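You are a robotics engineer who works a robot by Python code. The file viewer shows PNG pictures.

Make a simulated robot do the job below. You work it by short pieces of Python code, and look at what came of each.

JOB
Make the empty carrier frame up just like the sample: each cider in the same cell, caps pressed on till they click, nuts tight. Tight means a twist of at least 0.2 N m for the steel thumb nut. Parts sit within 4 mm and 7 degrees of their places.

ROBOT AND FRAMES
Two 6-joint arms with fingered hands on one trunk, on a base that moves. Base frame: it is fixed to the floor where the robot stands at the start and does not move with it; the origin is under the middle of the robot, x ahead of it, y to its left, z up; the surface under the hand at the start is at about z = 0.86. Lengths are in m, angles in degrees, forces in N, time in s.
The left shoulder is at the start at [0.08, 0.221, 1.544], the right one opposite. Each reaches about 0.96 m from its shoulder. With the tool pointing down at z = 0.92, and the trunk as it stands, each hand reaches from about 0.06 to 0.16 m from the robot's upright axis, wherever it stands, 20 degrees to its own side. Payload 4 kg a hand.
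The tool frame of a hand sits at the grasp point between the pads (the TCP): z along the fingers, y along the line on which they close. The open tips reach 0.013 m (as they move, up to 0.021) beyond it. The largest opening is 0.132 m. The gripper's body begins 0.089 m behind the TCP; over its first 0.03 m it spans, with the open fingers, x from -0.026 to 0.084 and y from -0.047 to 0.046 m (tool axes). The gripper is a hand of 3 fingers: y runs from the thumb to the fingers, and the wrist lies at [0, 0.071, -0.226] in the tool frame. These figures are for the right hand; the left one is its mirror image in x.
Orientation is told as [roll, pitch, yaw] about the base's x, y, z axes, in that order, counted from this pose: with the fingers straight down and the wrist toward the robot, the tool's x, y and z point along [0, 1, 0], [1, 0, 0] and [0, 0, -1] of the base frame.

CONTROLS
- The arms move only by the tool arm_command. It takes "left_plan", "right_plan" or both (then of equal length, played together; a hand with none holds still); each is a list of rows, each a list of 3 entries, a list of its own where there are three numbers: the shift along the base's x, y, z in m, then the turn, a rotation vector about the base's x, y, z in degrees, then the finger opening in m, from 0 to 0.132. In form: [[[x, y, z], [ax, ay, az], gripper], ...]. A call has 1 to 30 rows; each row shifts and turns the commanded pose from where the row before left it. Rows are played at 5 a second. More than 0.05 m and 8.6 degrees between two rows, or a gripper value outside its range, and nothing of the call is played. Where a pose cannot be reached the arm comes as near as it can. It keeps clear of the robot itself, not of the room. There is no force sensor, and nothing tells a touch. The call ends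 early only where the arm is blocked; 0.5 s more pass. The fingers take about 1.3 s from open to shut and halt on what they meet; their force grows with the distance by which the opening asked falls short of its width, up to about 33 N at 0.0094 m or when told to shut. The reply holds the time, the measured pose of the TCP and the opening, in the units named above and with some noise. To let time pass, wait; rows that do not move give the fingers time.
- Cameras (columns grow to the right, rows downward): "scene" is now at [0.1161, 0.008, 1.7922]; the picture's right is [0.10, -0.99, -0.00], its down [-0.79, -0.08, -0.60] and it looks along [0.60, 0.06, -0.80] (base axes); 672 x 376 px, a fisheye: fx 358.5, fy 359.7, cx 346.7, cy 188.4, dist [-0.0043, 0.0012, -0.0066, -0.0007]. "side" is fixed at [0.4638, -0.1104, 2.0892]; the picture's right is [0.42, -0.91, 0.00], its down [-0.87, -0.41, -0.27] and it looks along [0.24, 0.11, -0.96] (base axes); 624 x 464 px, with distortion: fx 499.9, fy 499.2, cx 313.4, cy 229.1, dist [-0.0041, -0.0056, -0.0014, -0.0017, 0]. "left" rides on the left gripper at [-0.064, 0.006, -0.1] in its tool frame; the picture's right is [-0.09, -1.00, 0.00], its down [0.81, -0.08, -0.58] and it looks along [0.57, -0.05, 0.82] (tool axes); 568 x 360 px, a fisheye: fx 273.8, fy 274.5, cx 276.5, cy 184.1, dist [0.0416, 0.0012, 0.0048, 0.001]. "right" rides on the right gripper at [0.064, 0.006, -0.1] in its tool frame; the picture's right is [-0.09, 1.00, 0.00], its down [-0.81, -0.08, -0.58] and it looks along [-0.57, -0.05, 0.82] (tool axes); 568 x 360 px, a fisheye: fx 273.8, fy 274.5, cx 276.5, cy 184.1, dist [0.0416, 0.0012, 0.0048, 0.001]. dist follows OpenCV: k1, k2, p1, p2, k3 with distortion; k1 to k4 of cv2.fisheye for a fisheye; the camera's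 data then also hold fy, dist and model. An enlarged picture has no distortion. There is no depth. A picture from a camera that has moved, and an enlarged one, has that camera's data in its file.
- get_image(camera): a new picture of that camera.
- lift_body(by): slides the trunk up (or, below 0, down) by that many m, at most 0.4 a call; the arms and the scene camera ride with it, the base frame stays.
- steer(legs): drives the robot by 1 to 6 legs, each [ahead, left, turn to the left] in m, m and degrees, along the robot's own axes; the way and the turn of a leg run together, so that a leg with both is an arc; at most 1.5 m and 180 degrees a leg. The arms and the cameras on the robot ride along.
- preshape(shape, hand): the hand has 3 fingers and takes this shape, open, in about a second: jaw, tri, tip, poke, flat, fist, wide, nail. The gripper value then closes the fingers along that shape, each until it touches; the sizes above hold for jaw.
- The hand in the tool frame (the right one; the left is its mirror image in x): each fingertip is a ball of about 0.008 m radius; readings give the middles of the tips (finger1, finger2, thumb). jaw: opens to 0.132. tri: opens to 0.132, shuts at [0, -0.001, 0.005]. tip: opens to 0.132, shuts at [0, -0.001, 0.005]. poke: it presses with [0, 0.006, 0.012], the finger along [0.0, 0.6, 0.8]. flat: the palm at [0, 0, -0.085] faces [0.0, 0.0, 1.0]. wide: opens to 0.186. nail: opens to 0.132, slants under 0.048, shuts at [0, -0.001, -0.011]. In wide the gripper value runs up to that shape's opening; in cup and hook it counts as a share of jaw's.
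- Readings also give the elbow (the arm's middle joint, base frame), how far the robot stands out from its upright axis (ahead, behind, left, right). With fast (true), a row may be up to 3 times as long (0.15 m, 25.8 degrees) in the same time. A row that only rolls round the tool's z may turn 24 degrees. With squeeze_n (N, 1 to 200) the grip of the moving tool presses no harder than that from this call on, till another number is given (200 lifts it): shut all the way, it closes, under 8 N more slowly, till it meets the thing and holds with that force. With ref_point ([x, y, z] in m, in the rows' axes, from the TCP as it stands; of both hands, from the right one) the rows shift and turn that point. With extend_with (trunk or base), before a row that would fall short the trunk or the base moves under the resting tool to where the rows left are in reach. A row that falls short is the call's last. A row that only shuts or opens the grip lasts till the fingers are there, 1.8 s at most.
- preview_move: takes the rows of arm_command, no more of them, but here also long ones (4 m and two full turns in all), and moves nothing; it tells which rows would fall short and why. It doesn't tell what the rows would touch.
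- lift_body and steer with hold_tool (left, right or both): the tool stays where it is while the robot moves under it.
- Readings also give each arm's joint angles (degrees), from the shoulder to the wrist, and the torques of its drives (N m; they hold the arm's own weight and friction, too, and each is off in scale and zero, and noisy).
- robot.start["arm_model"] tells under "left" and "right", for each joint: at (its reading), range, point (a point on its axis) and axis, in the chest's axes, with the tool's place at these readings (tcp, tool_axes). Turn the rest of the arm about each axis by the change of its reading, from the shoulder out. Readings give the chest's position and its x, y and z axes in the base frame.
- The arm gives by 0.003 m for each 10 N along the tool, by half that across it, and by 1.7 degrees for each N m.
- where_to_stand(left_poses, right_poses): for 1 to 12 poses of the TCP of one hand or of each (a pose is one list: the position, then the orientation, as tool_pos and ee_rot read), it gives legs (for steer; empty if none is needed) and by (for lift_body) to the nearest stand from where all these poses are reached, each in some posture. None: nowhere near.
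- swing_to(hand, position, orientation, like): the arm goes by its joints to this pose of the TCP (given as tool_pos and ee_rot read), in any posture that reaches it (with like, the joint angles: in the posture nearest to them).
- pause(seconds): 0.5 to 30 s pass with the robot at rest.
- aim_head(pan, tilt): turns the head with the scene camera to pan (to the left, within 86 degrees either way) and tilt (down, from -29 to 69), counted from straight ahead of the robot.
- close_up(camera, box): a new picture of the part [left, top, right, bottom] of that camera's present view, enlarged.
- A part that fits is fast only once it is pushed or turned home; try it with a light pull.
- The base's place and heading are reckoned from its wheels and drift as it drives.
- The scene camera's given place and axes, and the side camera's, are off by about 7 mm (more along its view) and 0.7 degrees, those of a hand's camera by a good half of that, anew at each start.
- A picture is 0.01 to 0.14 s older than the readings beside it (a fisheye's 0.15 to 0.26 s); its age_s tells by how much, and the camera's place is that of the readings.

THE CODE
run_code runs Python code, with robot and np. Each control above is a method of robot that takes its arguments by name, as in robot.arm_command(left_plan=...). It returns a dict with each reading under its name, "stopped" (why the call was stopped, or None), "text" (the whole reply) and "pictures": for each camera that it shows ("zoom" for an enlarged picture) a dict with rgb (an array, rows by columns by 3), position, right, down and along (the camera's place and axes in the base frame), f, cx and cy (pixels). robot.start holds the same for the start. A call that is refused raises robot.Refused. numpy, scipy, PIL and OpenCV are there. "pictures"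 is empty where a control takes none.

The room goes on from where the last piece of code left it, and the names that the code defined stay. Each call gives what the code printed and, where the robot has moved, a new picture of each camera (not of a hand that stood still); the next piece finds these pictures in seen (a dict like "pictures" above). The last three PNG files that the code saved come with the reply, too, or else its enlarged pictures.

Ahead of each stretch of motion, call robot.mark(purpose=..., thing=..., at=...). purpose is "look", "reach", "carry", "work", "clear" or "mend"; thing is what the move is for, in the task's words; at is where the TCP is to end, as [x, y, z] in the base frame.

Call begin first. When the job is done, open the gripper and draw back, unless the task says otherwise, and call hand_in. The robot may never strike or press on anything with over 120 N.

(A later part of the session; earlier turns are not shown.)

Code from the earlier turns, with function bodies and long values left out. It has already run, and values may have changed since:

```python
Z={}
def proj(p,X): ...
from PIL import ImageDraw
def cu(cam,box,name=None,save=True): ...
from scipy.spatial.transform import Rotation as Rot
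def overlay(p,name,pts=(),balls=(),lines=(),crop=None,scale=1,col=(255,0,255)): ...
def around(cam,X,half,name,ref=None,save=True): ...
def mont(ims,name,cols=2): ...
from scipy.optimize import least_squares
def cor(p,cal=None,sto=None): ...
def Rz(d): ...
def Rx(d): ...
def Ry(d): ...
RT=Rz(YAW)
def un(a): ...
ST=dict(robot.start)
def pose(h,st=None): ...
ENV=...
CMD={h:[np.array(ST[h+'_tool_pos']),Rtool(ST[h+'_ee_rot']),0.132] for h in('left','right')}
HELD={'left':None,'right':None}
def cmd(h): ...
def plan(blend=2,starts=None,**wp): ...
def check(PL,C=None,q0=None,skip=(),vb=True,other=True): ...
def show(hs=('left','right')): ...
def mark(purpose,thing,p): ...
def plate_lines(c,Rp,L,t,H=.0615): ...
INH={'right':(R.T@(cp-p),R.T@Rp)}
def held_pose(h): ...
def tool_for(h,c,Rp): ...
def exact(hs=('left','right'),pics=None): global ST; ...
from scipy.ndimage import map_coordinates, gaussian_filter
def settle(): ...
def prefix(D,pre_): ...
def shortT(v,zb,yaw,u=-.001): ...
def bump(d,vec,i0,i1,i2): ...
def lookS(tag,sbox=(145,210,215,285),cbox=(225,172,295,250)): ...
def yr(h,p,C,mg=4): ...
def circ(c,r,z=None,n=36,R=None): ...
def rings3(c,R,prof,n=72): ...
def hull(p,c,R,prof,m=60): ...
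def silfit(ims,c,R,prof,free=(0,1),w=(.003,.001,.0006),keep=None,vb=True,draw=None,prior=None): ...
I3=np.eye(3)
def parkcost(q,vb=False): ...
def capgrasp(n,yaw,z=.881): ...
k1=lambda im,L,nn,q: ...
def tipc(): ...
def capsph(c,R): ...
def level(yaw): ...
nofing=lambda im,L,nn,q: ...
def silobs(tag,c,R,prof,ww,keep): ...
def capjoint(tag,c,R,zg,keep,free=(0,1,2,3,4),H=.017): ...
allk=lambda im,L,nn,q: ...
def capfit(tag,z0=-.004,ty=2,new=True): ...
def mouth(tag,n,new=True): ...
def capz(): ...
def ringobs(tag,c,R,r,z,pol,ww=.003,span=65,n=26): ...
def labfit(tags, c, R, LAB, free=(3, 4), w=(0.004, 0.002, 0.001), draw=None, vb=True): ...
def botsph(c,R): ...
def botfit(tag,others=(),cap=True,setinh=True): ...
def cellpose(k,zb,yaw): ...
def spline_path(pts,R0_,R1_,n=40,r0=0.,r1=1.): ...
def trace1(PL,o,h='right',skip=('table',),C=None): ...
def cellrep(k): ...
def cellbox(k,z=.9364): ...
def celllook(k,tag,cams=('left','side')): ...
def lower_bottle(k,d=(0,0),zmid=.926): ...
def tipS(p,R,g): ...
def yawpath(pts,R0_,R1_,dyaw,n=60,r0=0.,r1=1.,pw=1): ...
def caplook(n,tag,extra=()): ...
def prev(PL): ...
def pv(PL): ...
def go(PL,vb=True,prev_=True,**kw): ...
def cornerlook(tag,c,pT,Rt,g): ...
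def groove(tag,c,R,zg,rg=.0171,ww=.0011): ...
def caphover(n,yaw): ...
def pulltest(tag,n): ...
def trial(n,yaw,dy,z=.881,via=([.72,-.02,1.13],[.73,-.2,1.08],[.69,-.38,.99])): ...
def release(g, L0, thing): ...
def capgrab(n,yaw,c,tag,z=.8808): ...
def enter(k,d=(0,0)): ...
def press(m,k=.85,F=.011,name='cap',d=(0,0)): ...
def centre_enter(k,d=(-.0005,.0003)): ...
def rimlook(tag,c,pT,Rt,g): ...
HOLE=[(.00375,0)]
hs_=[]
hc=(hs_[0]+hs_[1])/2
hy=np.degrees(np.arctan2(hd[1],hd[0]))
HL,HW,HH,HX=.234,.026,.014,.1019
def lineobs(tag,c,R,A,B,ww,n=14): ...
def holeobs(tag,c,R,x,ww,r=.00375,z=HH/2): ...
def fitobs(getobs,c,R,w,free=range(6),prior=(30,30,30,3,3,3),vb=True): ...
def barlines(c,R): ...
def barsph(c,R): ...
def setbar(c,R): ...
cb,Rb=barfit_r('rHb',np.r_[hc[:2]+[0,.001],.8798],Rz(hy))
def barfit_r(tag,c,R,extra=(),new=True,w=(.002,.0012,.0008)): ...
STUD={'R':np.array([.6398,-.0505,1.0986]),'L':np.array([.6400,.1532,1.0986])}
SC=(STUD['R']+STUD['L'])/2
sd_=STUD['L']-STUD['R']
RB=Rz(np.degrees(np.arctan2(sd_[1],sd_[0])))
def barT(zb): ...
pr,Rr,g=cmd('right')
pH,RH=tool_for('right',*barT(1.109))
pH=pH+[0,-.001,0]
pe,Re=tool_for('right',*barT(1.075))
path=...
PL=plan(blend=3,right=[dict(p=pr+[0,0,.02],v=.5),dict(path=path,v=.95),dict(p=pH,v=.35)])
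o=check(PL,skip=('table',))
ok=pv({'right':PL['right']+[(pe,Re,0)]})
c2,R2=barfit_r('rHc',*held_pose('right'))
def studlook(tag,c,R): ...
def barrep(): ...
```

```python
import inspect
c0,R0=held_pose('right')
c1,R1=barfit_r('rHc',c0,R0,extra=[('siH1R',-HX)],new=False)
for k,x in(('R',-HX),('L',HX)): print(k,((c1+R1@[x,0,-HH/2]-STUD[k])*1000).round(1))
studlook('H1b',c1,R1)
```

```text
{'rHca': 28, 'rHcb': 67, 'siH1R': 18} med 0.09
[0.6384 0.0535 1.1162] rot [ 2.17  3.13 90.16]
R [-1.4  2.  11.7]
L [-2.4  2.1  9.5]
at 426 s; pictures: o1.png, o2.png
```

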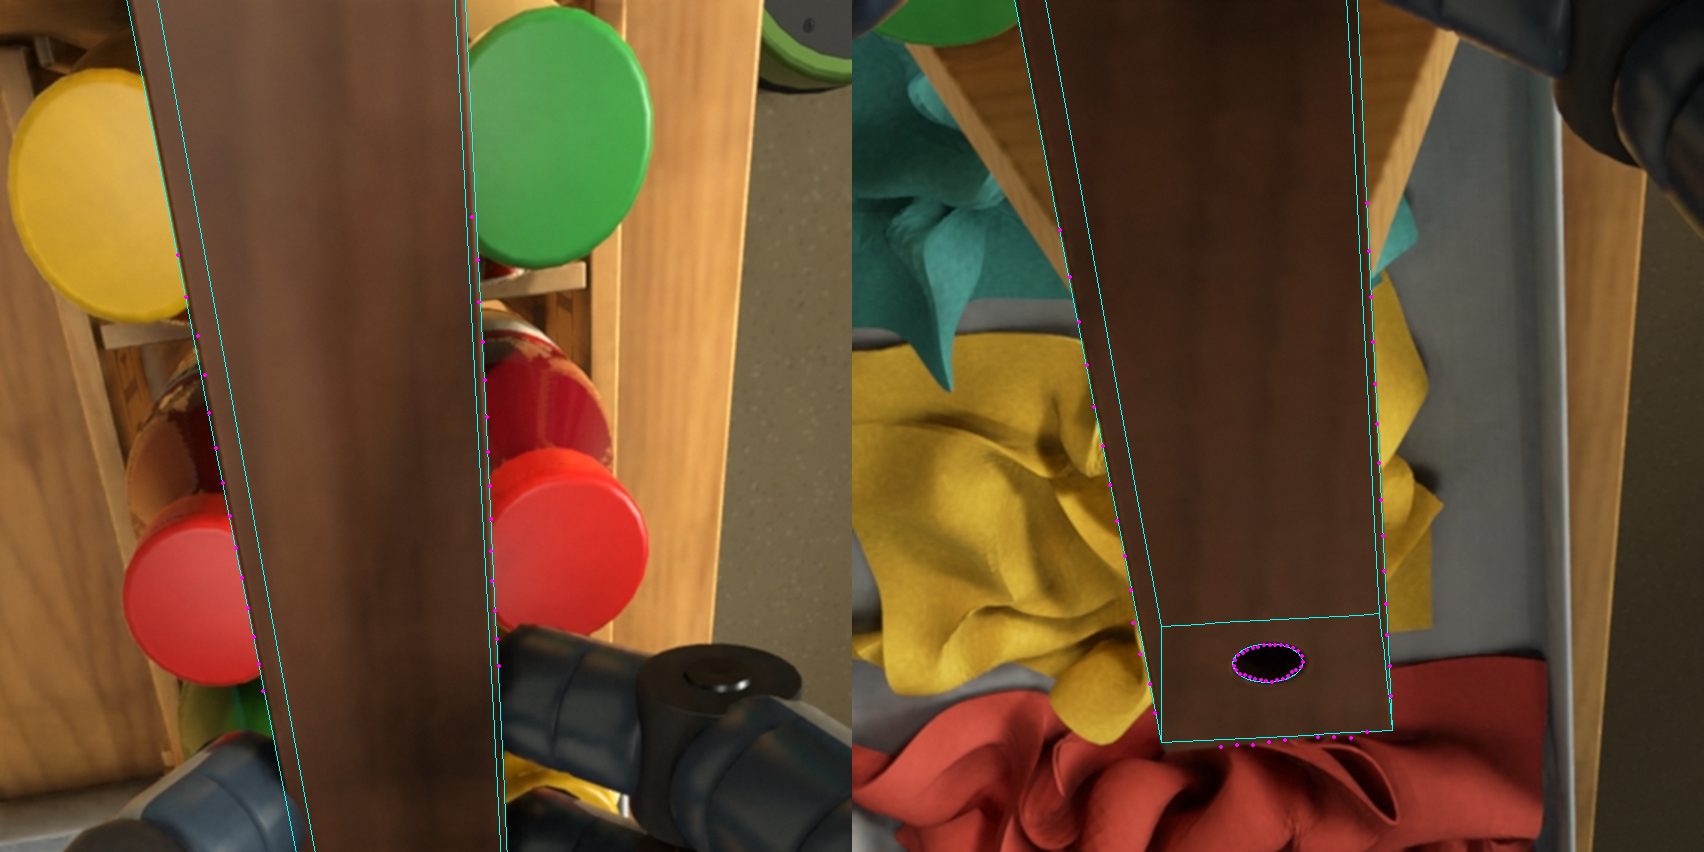

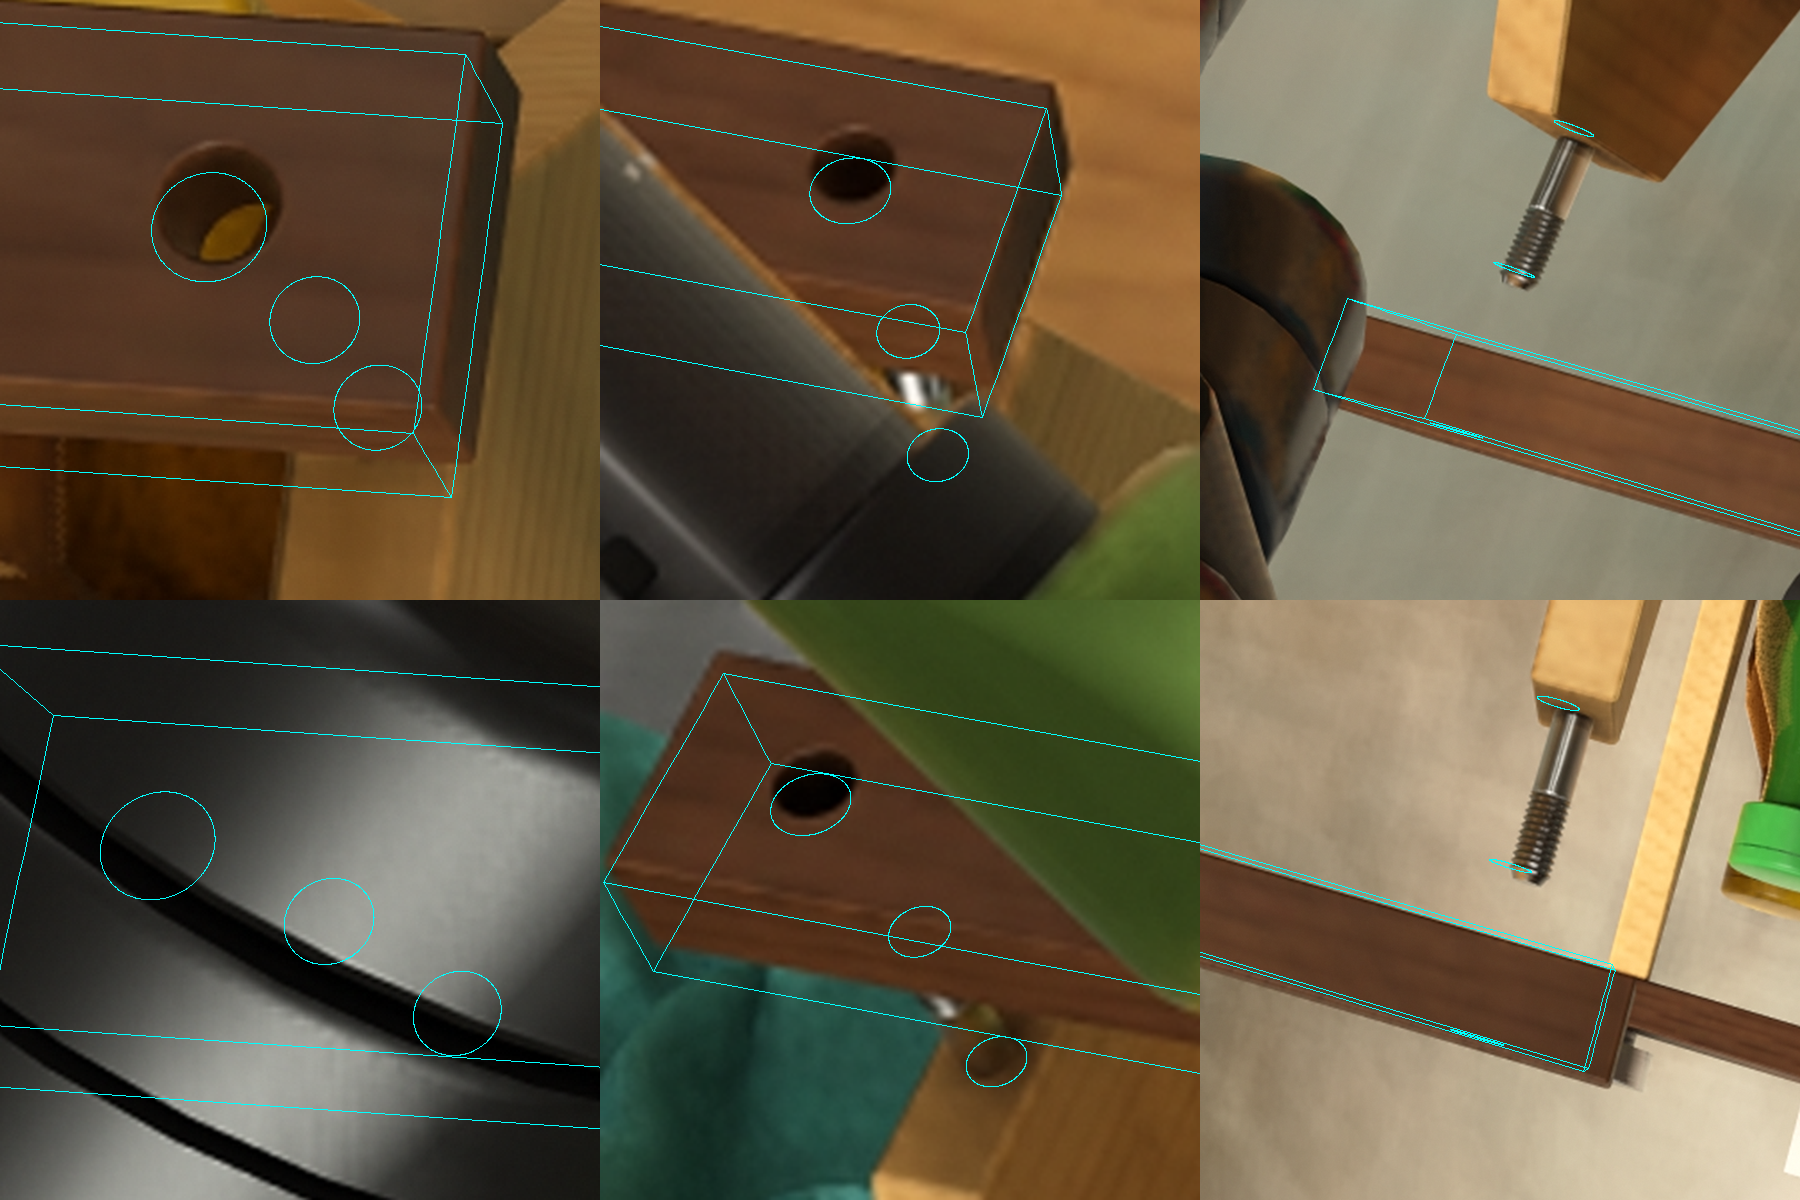

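```python
dr=[]
zt=1.1228
for t,k,d in(('siH1bR','R',(.0008,.0015)),('scH1bR','R',(.002,.002)),('scH1bL','L',(.001,.002))):
    s=STUD[k];c_,R_=silfit([t],np.r_[s[0]+d[0],s[1]+d[1],zt],np.eye(3),HOLE,free=(0,1,6),w=(.0015,.0008,.0005),keep=allk,draw=dr)
    print(k,((c_-s)*1000).round(2))
ims=[]
for I in dr:
    w,h=I.size;ims.append(I.crop((w//2-200,h//2-200,w//2+200,h//2+200)).resize((600,600)))
mont(ims,'o1',3)
print([k for k in Z if 'St' in k or 'st' in k.lower()][-20:])
```

```text
['siH1bR'] c [ 0.641  -0.0485  1.1228] axis [0. 0. 1.] r 0.0039 med res mm 0.06 inl 58 / 60
R [ 1.22  2.03 24.2 ]
['scH1bR'] c [ 0.6426 -0.0473  1.1228] axis [0. 0. 1.] r 0.0036 med res mm 0.10 inl 58 / 60
R [ 2.8   3.16 24.2 ]
['scH1bL'] c [0.6404 0.1557 1.1228] axis [0. 0. 1.] r 0.0034 med res mm 0.11 inl 55 / 60
L [ 0.43  2.48 24.2 ]
['siStR', 'scStR', 'leStR', 'siStL', 'scStL', 'leStL']
at 426 s; pictures: o1.png
```

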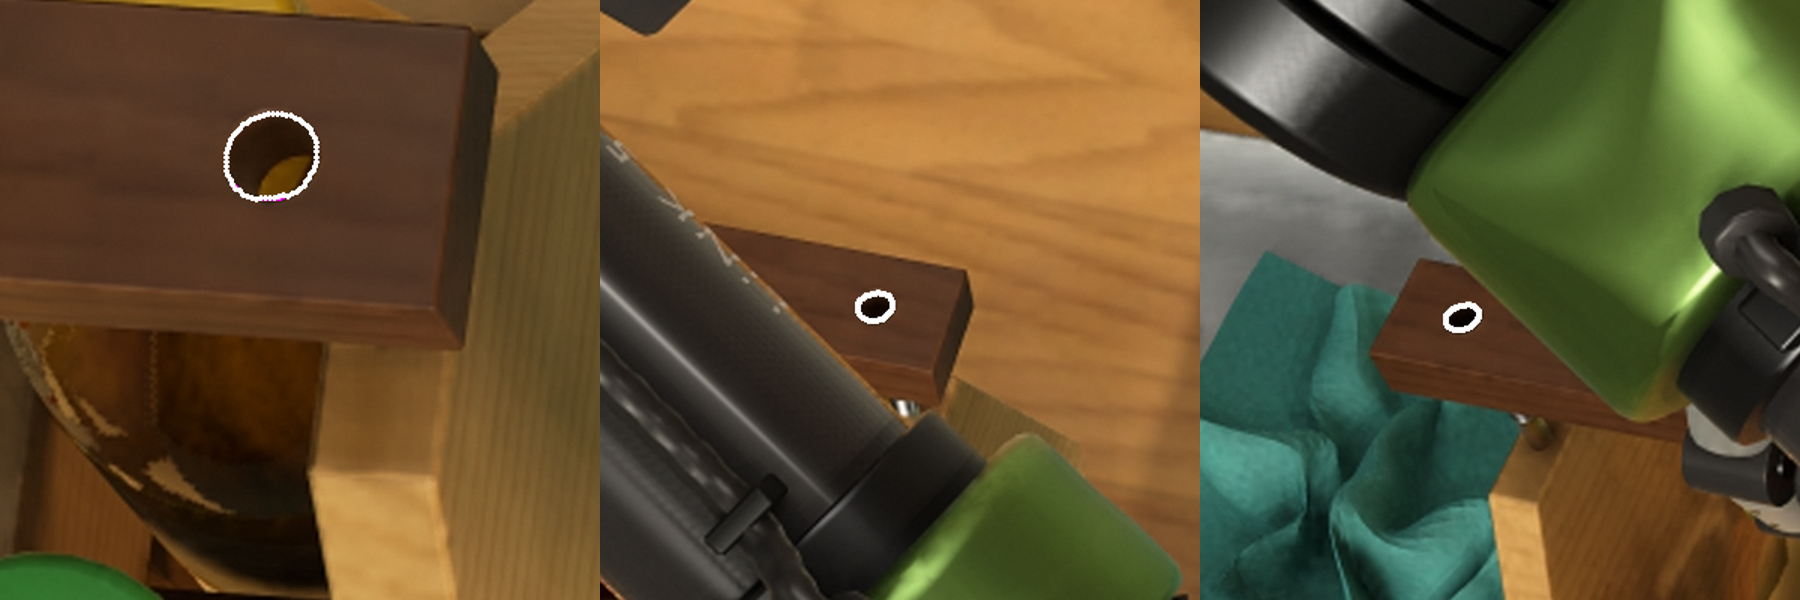

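```python
hR=STUD['R']+[.0011,.0019,.0107];hL=STUD['L']+[.0000,.0019,.0096]
x=(hL-hR);x/=np.linalg.norm(x);z=np.array([np.radians(-1.5),0,1.]);z-=x*(z@x);z/=np.linalg.norm(z);Rb=np.c_[x,np.cross(z,x),z]
cb=(hR+hL)/2+z*HH/2
setbar(cb,Rb);barrep()
print(SC,RB.round(4))
pe,Re=tool_for('right',*barT(1.0986+.003))
err=pose('right')[0]-cmd('right')[0]
print(pe,pose('right')[0],cmd('right')[0],err, np.degrees(Rot.from_matrix(pose('right')[1]@cmd('right')[1].T).as_rotvec()),np.degrees(Rot.from_matrix(Re@pose('right')[1].T).as_rotvec()))
print(ST['right_joint torques'] if 'right_joint torques' in ST else ST.keys())
```

```text
bar in tool [-0.0048  0.0027 -0.0049] rot deg [-173.68   -1.22   -0.57]
R hole bottom - stud top mm [ 1.1  1.9 10.7]  L hole bottom - stud top mm [-0.   1.9  9.6]  roll -1.5 hand err [-1.9  0.2  0.3]
[0.6399 0.0513 1.0986] [[ 0.001 -1.     0.   ]
 [ 1.     0.001  0.   ]
 [ 0.     0.     1.   ]]
[0.6377 0.0466 1.1137] [0.638  0.0485 1.1208] [0.6399 0.0483 1.1205] [-0.0019  0.0002  0.0003] [  -2.12   -178.4339    0.4973] [ 0.3068  1.5002 -0.3134]
[-0.78, 18.82, -0.61, 6.96, -0.48, 0.51, -0.26]
at 426 s; pictures: none, as the robot has not moved
```

```python
print(pose('right'),cmd('right'),CMD['right'],ST['right_ee_rot'])
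```

```text
(array([0.638 , 0.0485, 1.1208]), array([[-0.0098,  0.9964,  0.0839],
       [-1.    , -0.0097, -0.0016],
       [-0.0008, -0.0839,  0.9965]])) (array([0.6399, 0.0483, 1.1205]), array([[-0.0141, -0.9983, -0.057 ],
       [-0.9999,  0.0144, -0.0055],
       [ 0.0063,  0.0569, -0.9984]]), np.float64(0.0)) [array([0.5824, 0.2664, 1.1205]), array([[ 0.3318, -0.9419, -0.0516],
       [-0.9433, -0.331 , -0.0248],
       [ 0.0063,  0.0569, -0.9984]]), np.float64(0.0)] [   0.3575   -3.2697 -160.5452]
at 426 s; pictures: none, as the robot has not moved
```

```python
R0=np.array([[0,1,0],[1,0,0],[0,0,-1.]])
import types,dis
used=set()
def gl(co):
    for i in dis.get_instructions(co):
        if i.opname=='LOAD_GLOBAL': used.add(i.argval)
    for k in co.co_consts:
        if isinstance(k,types.CodeType): gl(k)
for n_,f in list(globals().items()):
    if isinstance(f,types.FunctionType) and f.__globals__ is globals(): gl(f.__code__)
GLOB=sorted(u for u in used if u in globals() and not callable(globals()[u]) and not isinstance(globals()[u],types.ModuleType))
print(GLOB)
print([n_ for n_ in ['c0','c1','R1','x','z','dr','err','zt','hR','hL','Rb','cb','pe','Re','ims','I','w','h','t','k','d','s','c_','R_','f'] if n_ in used])
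show(['right'])
setbar(cb,Rb);barrep()
```

```text
['AM', 'Ac', 'BOT', 'C', 'C2', 'CAL', 'CAMS', 'CAPR', 'CAPS', 'CELL', 'CMD', 'CONS', 'DEP', 'ENV', 'FD', 'FLIP', 'FR', 'HB', 'HELD', 'HH', 'HL', 'HW', 'HX', 'I3', 'INH', 'JI', 'KM', 'KNOWN', 'LAB', 'LABs', 'LEAN', 'LIM', 'MOUNT', 'MOUTH', 'OBS', 'OFF', 'PTS', 'R0', 'RB', 'RT', 'Rl', 'Rr', 'SAMEZ', 'SC', 'ST', 'STANCE', 'STO', 'STUD', 'SUB', 'VM', 'WL', 'WM', 'Z', 'ZF', 'ZG', 'ZM', 'oc', 'pUp', 'pr', 'q1', 'q_up', 'robot', 'tg', 'used']
[]
right p [0.638  0.0485 1.1208] yaw 179.3 z [-0.057 -0.006 -0.998] err mm [-1.9  0.2  0.3] deg [0.  0.  0.1] g 0.0229 q [ -34.1   29.1   87.4  -33.5  -98.  -125. ]
bar in tool [-0.0048 -0.0025  0.0049] rot deg [ 4.77 -0.03 -0.97]
R hole bottom - stud top mm [ 1.1  1.9 10.7]  L hole bottom - stud top mm [-0.   1.9  9.6]  roll -1.5 hand err [-1.9  0.2  0.3]
at 426 s; pictures: none, as the robot has not moved
```

```python
pe,Re=tool_for('right',*barT(1.0986+.003))
print(pe-pose('right')[0])
mark('carry','handle',tool_for('right',*barT(1.075))[0])
go(plan(blend=1,right=[dict(p=pe+[.001,0,0],R=Re,n=2)]));settle();show(['right']);barrep()
```

```text
[-0.0003 -0.002  -0.0071]
right p [0.6374 0.0461 1.1144] yaw 179.3 z [-0.08  -0.001 -0.997] err mm [-1.3 -0.5  0.7] deg [-0.  -0.2  0.4] g 0.0229 q [ -33.6   28.7   87.   -32.1  -97.7 -124.7]
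right p [0.6375 0.046  1.1143] yaw 179.3 z [-0.08  -0.001 -0.997] err mm [-1.2 -0.6  0.6] deg [-0.  -0.2  0.4] g 0.0229 q [ -33.6   28.7   87.1  -32.   -97.7 -124.7]
R hole bottom - stud top mm [ 0.4 -0.6  3.7]  L hole bottom - stud top mm [-0.9 -0.5  3.6]  roll -0.2 hand err [-1.2 -0.6  0.6]
at 428 s; pictures: scene, right, side
```

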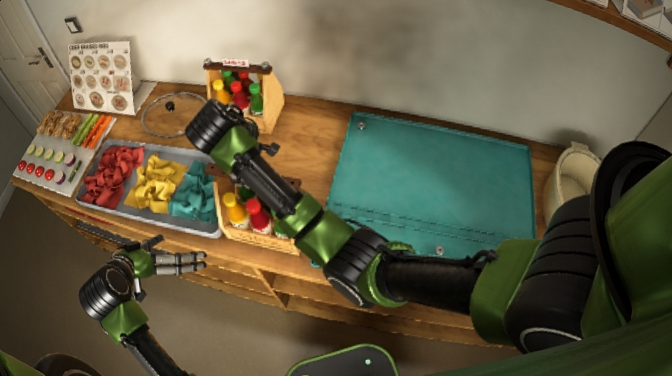

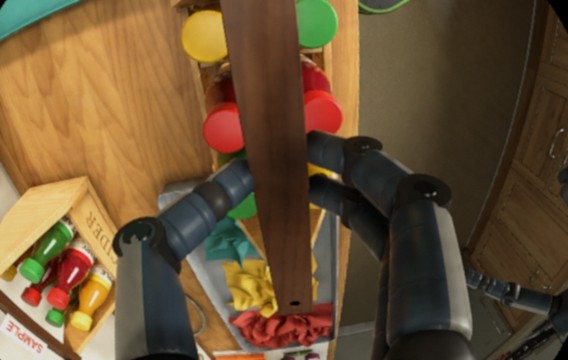

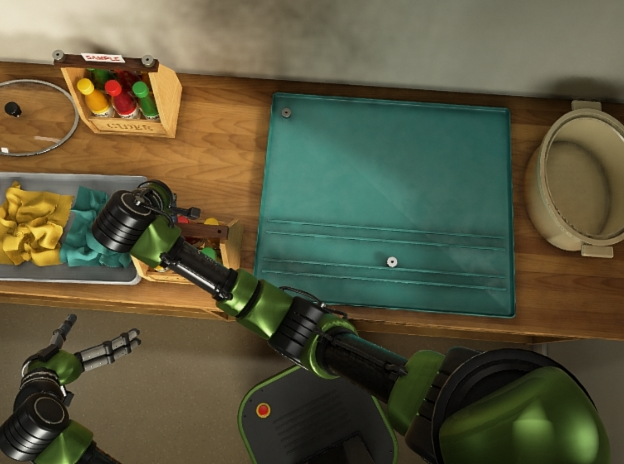

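```python
cb,Rb=held_pose('right');studlook('H2',cb,Rb)
zt=cb[2]+HH/2+.0003
for t,k,d in(('siH2R','R',(.0004,-.0005)),('scH2R','R',(.002,.0005)),('scH2L','L',(.000,.0002))):
    s=STUD[k];c_,R_=silfit([t],np.r_[s[0]+d[0],s[1]+d[1],zt],np.eye(3),HOLE,free=(0,1,6),w=(.0015,.0008,.0005),keep=allk)
    print(k,((c_-s)*1000).round(2))
```

```text
['siH2R'] c [ 0.6396 -0.0506  1.1165] axis [0. 0. 1.] r 0.0040 med res mm 0.08 inl 58 / 59
R [-0.21 -0.09 17.94]
['scH2R'] c [ 0.6406 -0.0496  1.1165] axis [0. 0. 1.] r 0.0035 med res mm 0.11 inl 51 / 60
R [ 0.78  0.91 17.94]
['scH2L'] c [0.6388 0.1535 1.1165] axis [0. 0. 1.] r 0.0033 med res mm 0.16 inl 53 / 60
L [-1.21  0.34 17.94]
at 428 s; pictures: o2.png
```

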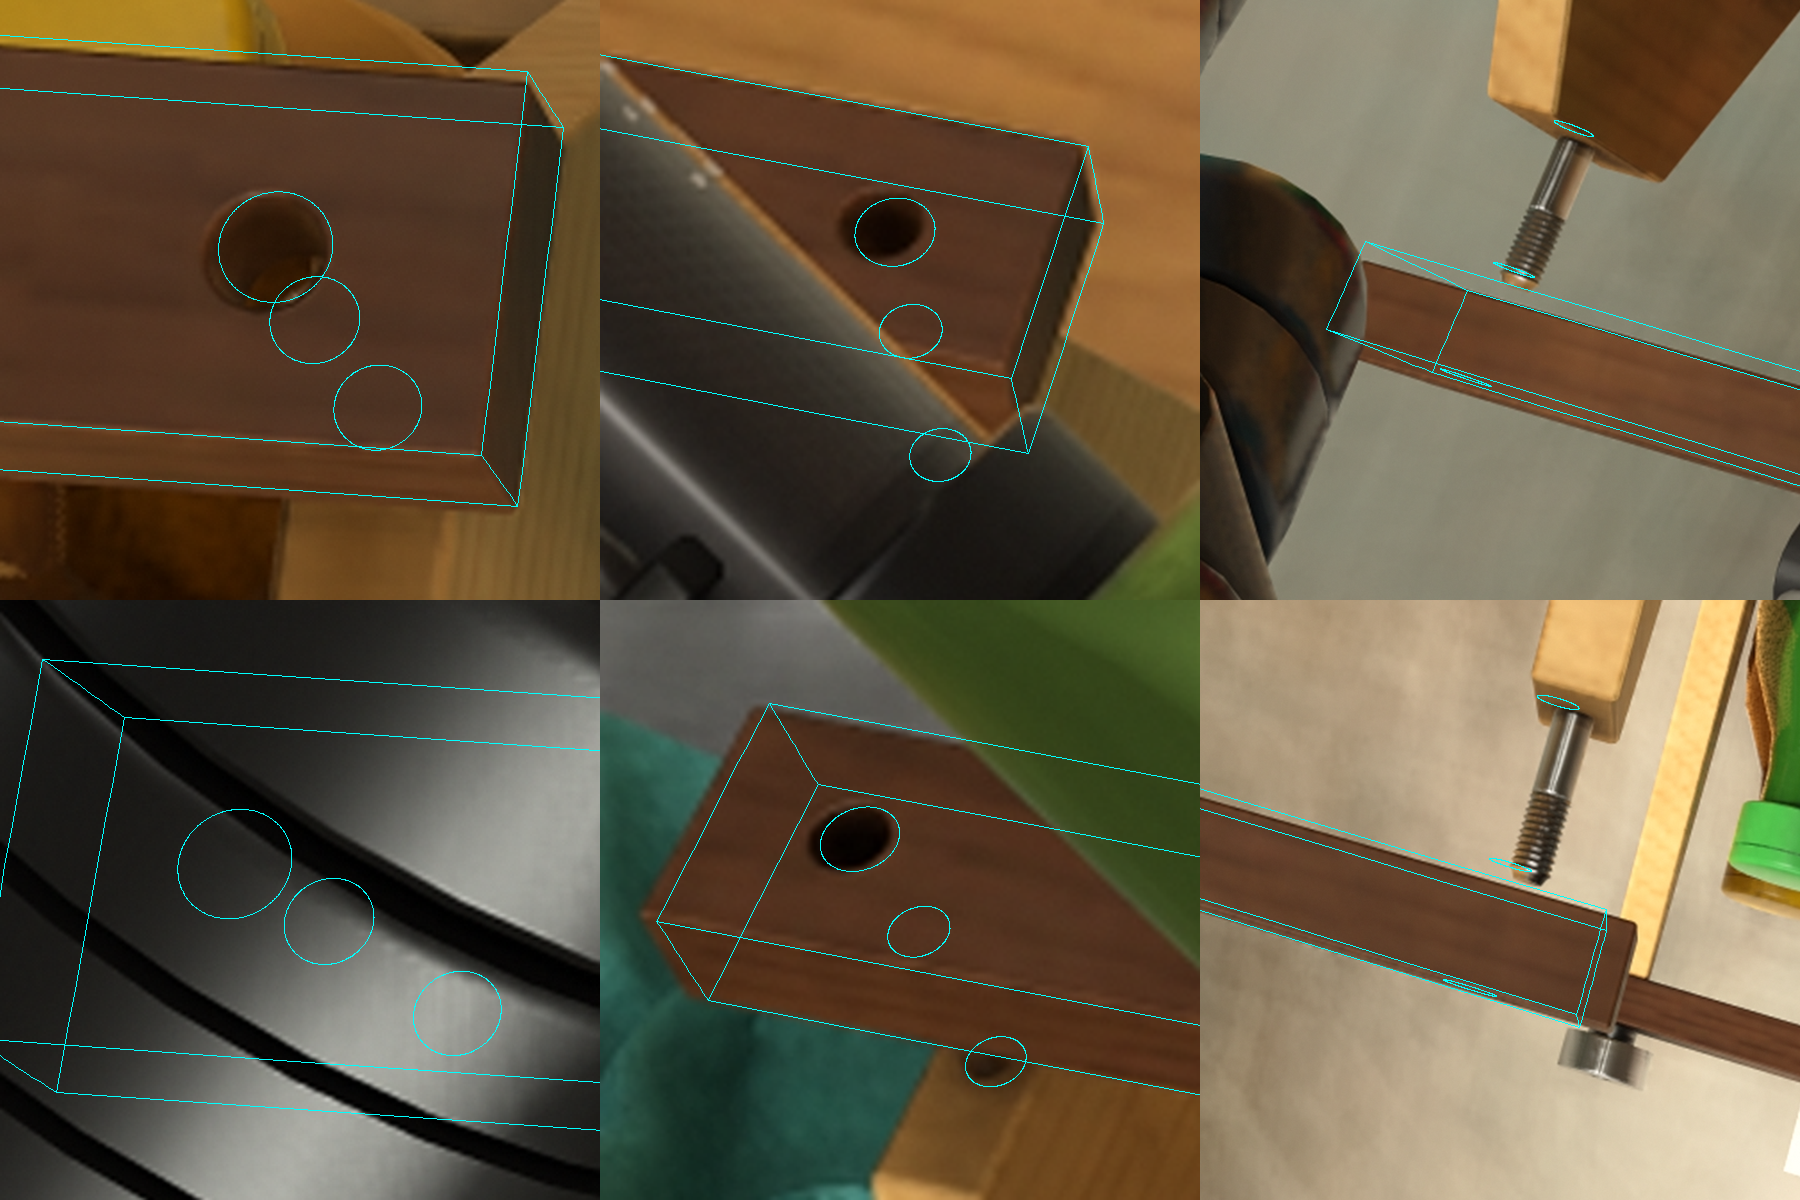

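```python
ims=[]
for k,s in STUD.items():
    for t in('siSt'+k,'scSt'+k):
        P=cor(Z[t]);u,v=proj(P,RT@(s+[0,0,-.008]))[0];h=P['f']/np.linalg.norm(RT@s-P['position'])*.016
        ims.append(overlay(P,None,lines=[circ(s,.003,z) for z in(s[2]-.001,1.075)]+[circ(s,.002,s[2])],crop=(int(u-h),int(v-h),int(u+h),int(v+h)),scale=240/h,col=(0,255,255)))
mont(ims,'o1',4)
cb2,Rb2=barfit_r('rHd',cb,Rb,w=(.0015,.0008,.0006))
for k,x in(('R',-HX),('L',HX)): print(k,((cb2+Rb2@[x,0,-HH/2]-STUD[k])*1000).round(1))
```

```text
{'rHda': 28, 'rHdb': 69} med 0.10
[0.6381 0.0506 1.1087] rot [ 2.17  1.39 90.26]
R [-1.6 -0.7  2.2]
L [-2.7 -0.6  3.9]
at 428 s; pictures: o1.png
```

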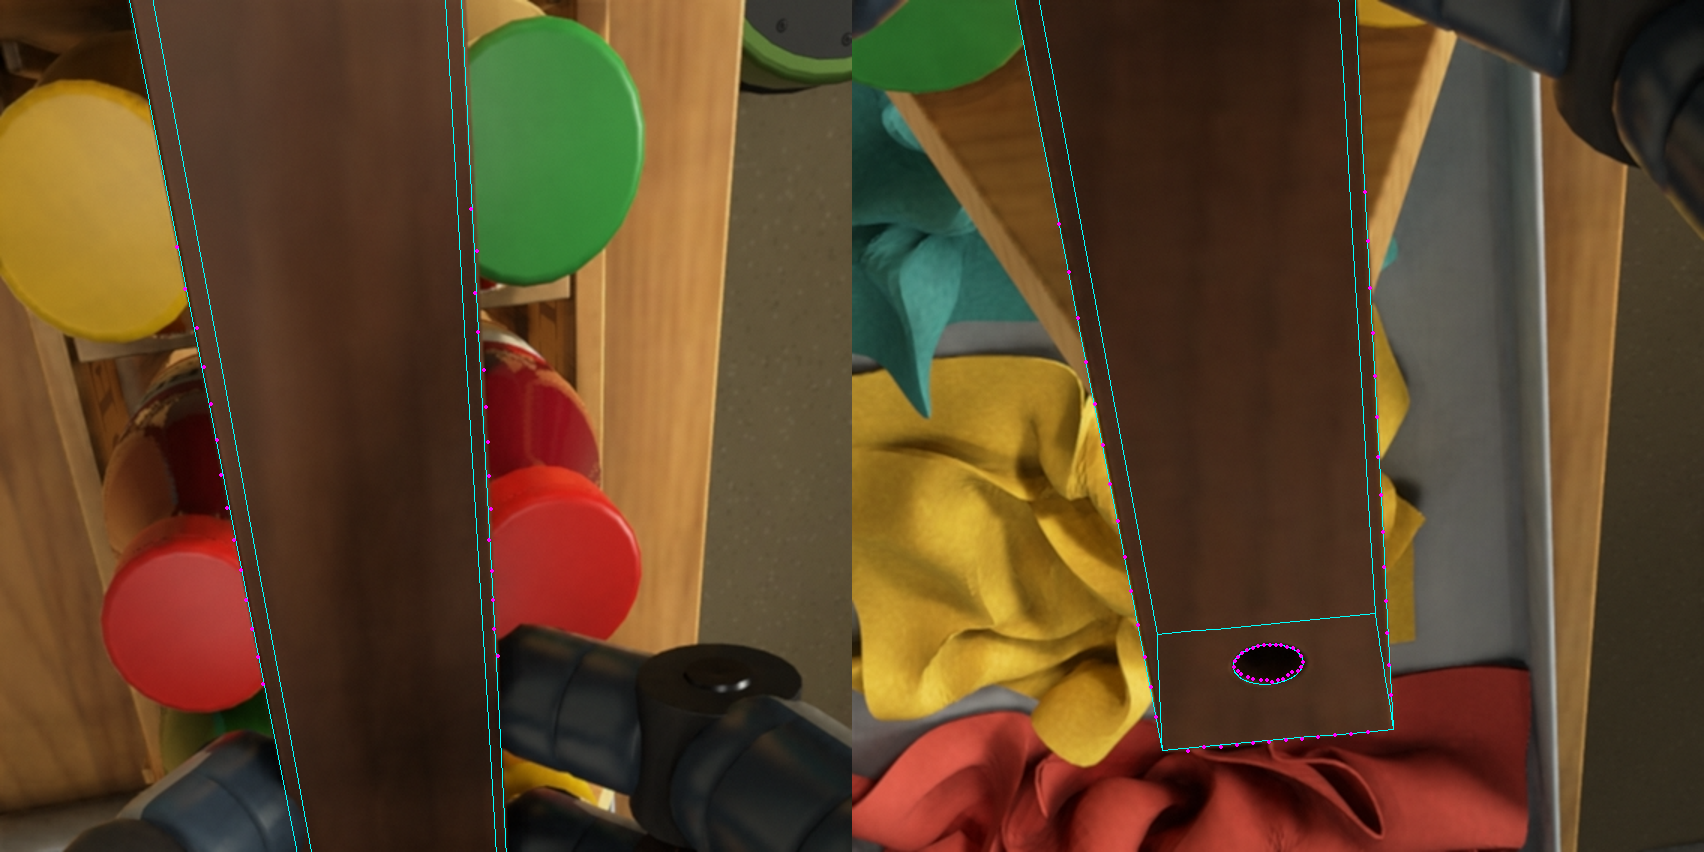

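```python
mont(ims,'o1',4)
```

```text
at 428 s; pictures: o1.png
```

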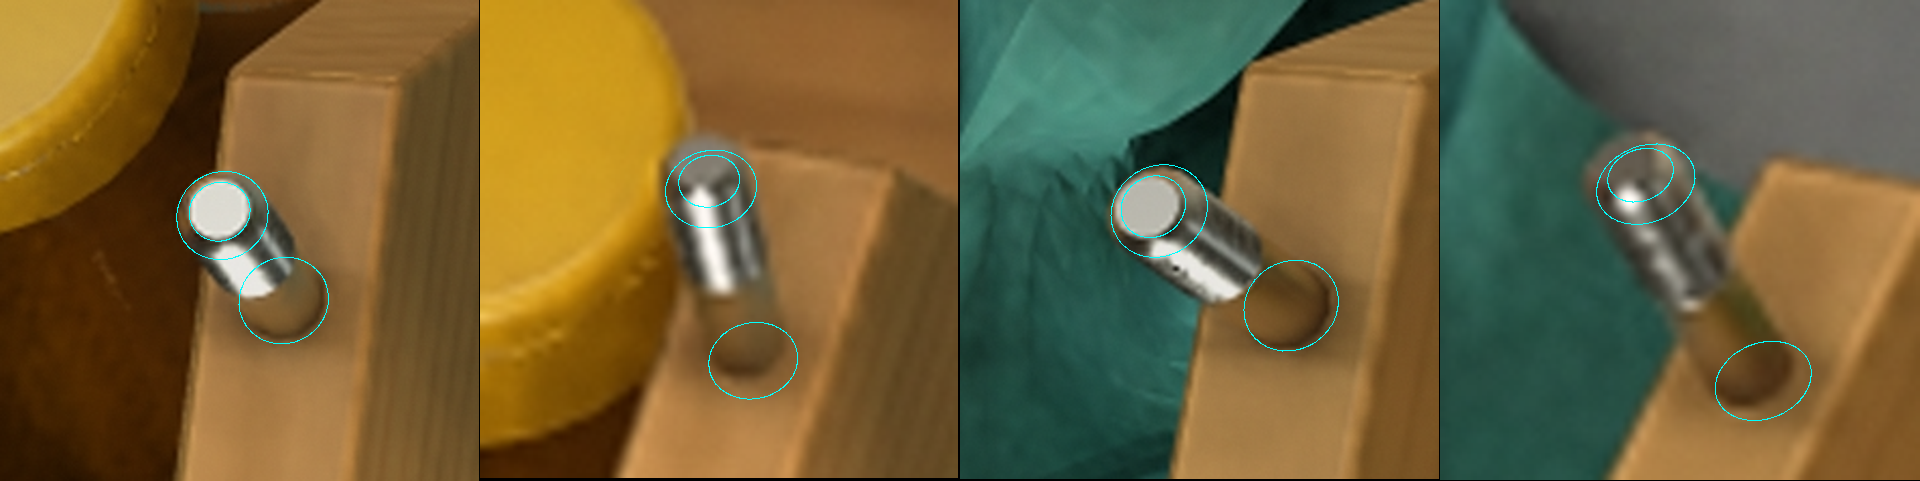

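```python
hR=STUD['R']+[-.0003,-.0002,.0036];hL=STUD['L']+[-.0018,-.0002,.0034]
x=(hL-hR);x/=np.linalg.norm(x);z=np.array([0,0,1.]);z-=x*(z@x);z/=np.linalg.norm(z);Rb=np.c_[x,np.cross(z,x),z]
setbar((hR+hL)/2+z*HH/2,Rb)
p_,R_=pose('right');pc,Rc,_=cmd('right')
pe,Re=tool_for('right',*barT(1.0986+.0015))
d=pe-p_;Rn=Re@R_.T@Rc;print(d,np.degrees(Rot.from_matrix(Re@R_.T).as_rotvec()))
d[0]*=.8
L=[(pc,Rc,0),(pc+d*[1,1,.5],Rn,0),(pc+d,Rn,0),(pc+d-[0,0,.003],Rn,0),(pc+d-[0,0,.0065],Rn,0)]
go({'right':L});barrep();print(ST['right_joint torques'])
```

```text
bar in tool [-0.0052 -0.0017  0.0051] rot deg [ 4.59  0.01 -1.02]
[ 0.001   0.0002 -0.002 ] [ 0.0563  0.0002 -0.4219]
right p [0.637  0.0484 1.1051] yaw 178.9 z [-0.083  0.006 -0.997] err mm [-2.6  1.7 -0.1] deg [ 0.3 -0.   0.3] g 0.0241 q [ -33.4   28.2   86.3  -31.8  -96.6 -123.5]
R hole bottom - stud top mm [-1.6  2.3 -6.2]  L hole bottom - stud top mm [-1.6  2.4 -5.2]  roll 0.2 hand err [-2.6  1.7 -0.1]
[-0.27, 18.64, -0.8, 7.07, -0.5, 0.4, -0.14]
at 429 s; pictures: scene, right, side
```

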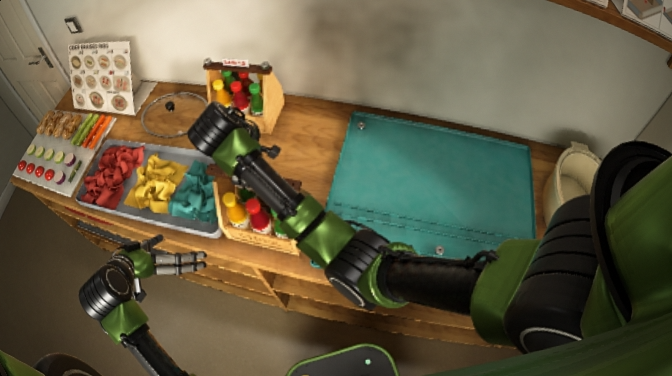

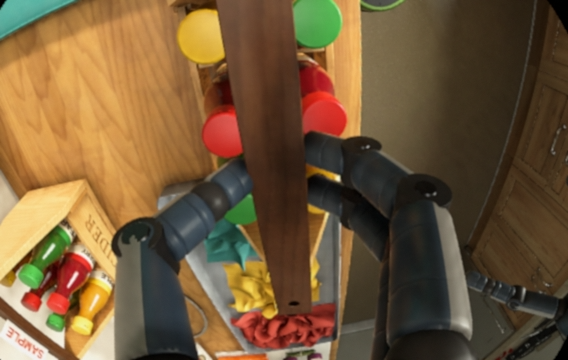

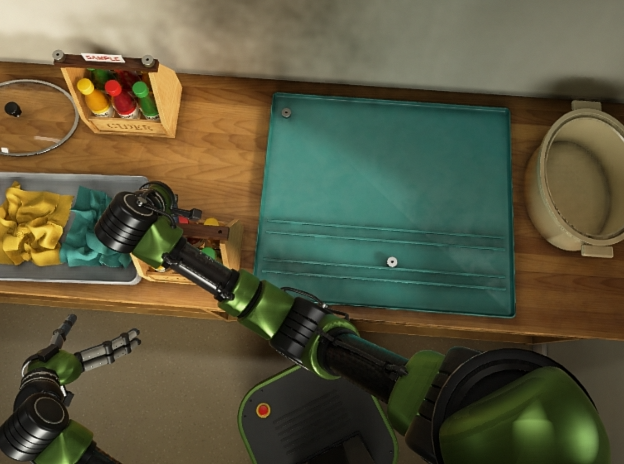

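```python
exact();show(['right']);cb,Rb=held_pose('right');studlook('H3',cb,Rb)
zt=cb[2]+HH/2+.0003
for t,k,d in(('siH3R','R',(-.001,.001)),('scH3R','R',(.000,.002)),('scH3L','L',(.000,.002))):
    s=STUD[k];c_,R_=silfit([t],np.r_[s[0]+d[0],s[1]+d[1],zt],np.eye(3),HOLE,free=(0,1,6),w=(.0015,.0008,.0005),keep=allk)
    print(k,((c_-s)*1000).round(2))
```

```text
right p [0.637  0.0484 1.1051] yaw 178.9 z [-0.083  0.006 -0.997] err mm [-2.6  1.7 -0.1] deg [ 0.3 -0.   0.3] g 0.0241 q [ -33.4   28.2   86.3  -31.8  -96.6 -123.5]
['siH3R'] c [ 0.6408 -0.05    1.1072] axis [0. 0. 1.] r 0.0038 med res mm 0.09 inl 51 / 58
R [1.05 0.53 8.62]
['scH3R'] c [ 0.6409 -0.049   1.1072] axis [0. 0. 1.] r 0.0042 med res mm 0.16 inl 27 / 37
R [1.06 1.52 8.62]
['scH3L'] c [0.6422 0.1549 1.1072] axis [0. 0. 1.] r 0.0033 med res mm 0.12 inl 57 / 60
L [2.24 1.7  8.62]
at 429 s; pictures: o2.png
```

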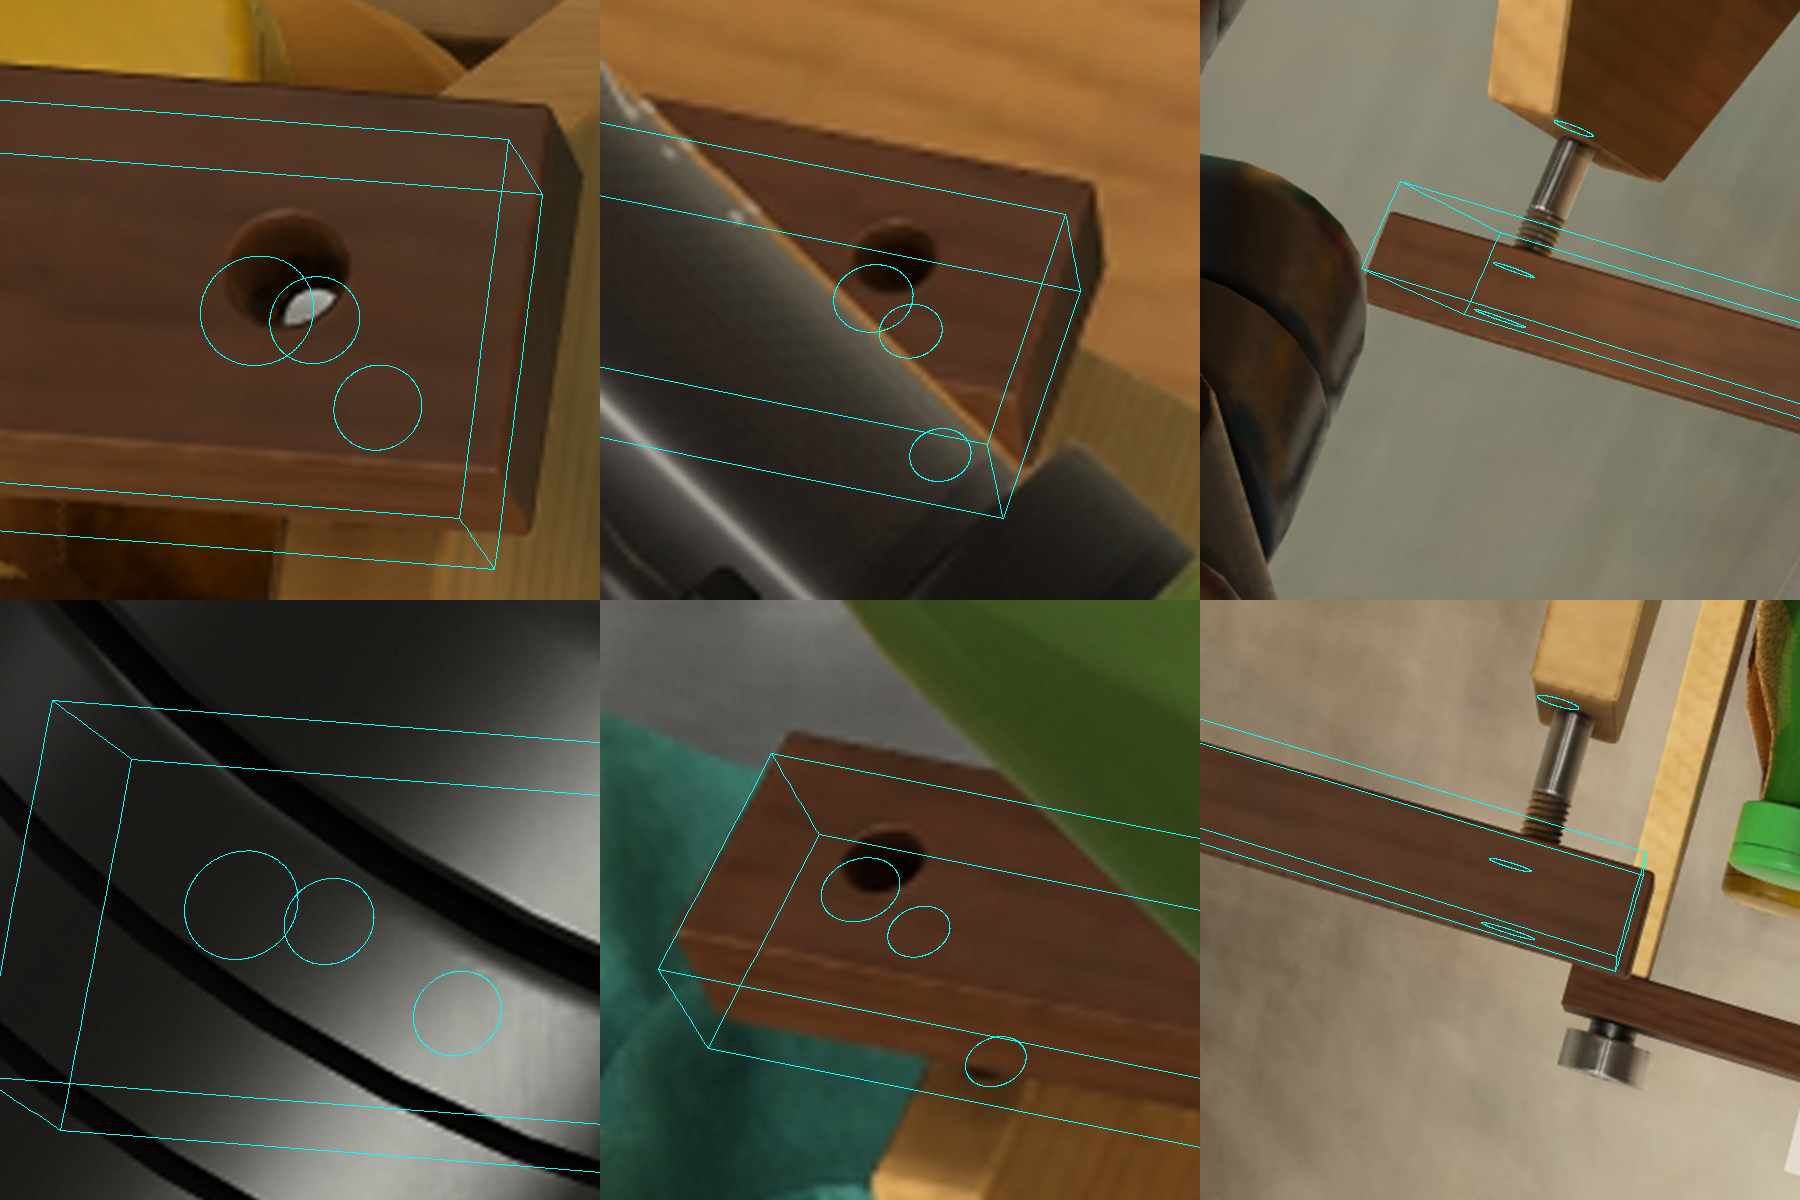

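```python
pc,Rc,_=cmd('right')
L=[(pc+d,Rc,0) for d in np.array([[0,0,0],[-.0003,0,-.006],[-.0005,0,-.012],[-.0005,0,-.017],[-.0005,0,-.0195]])]
go({'right':L});print(ST['right_joint torques']);settle();show(['right']);barrep();print(ST['right_joint torques'])
cb,Rb=held_pose('right');studlook('H4',*barT(1.075))
```

```text
right p [0.6364 0.0464 1.0888] yaw 178.8 z [-0.083  0.006 -0.997] err mm [-2.6 -0.4  3.1] deg [ 0.2 -0.   0.3] g 0.0241 q [ -33.5   27.4   84.6  -31.7  -94.4 -122. ]
[-0.3, 16.28, -1.55, 7.45, -0.45, 0.33, -0.15]
right p [0.6364 0.0463 1.0887] yaw 178.8 z [-0.082  0.006 -0.997] err mm [-2.6 -0.4  3. ] deg [ 0.2 -0.1  0.3] g 0.0241 q [ -33.5   27.4   84.6  -31.7  -94.4 -122. ]
R hole bottom - stud top mm [ -2.3   0.2 -22.6]  L hole bottom - stud top mm [ -1.9   0.3 -21.6]  roll 0.1 hand err [-2.6 -0.4  3. ]
[0.72, 15.31, -1.13, 5.66, -0.57, 0.08, -0.24]
at 431 s; pictures: scene, right, side, o2.png
```

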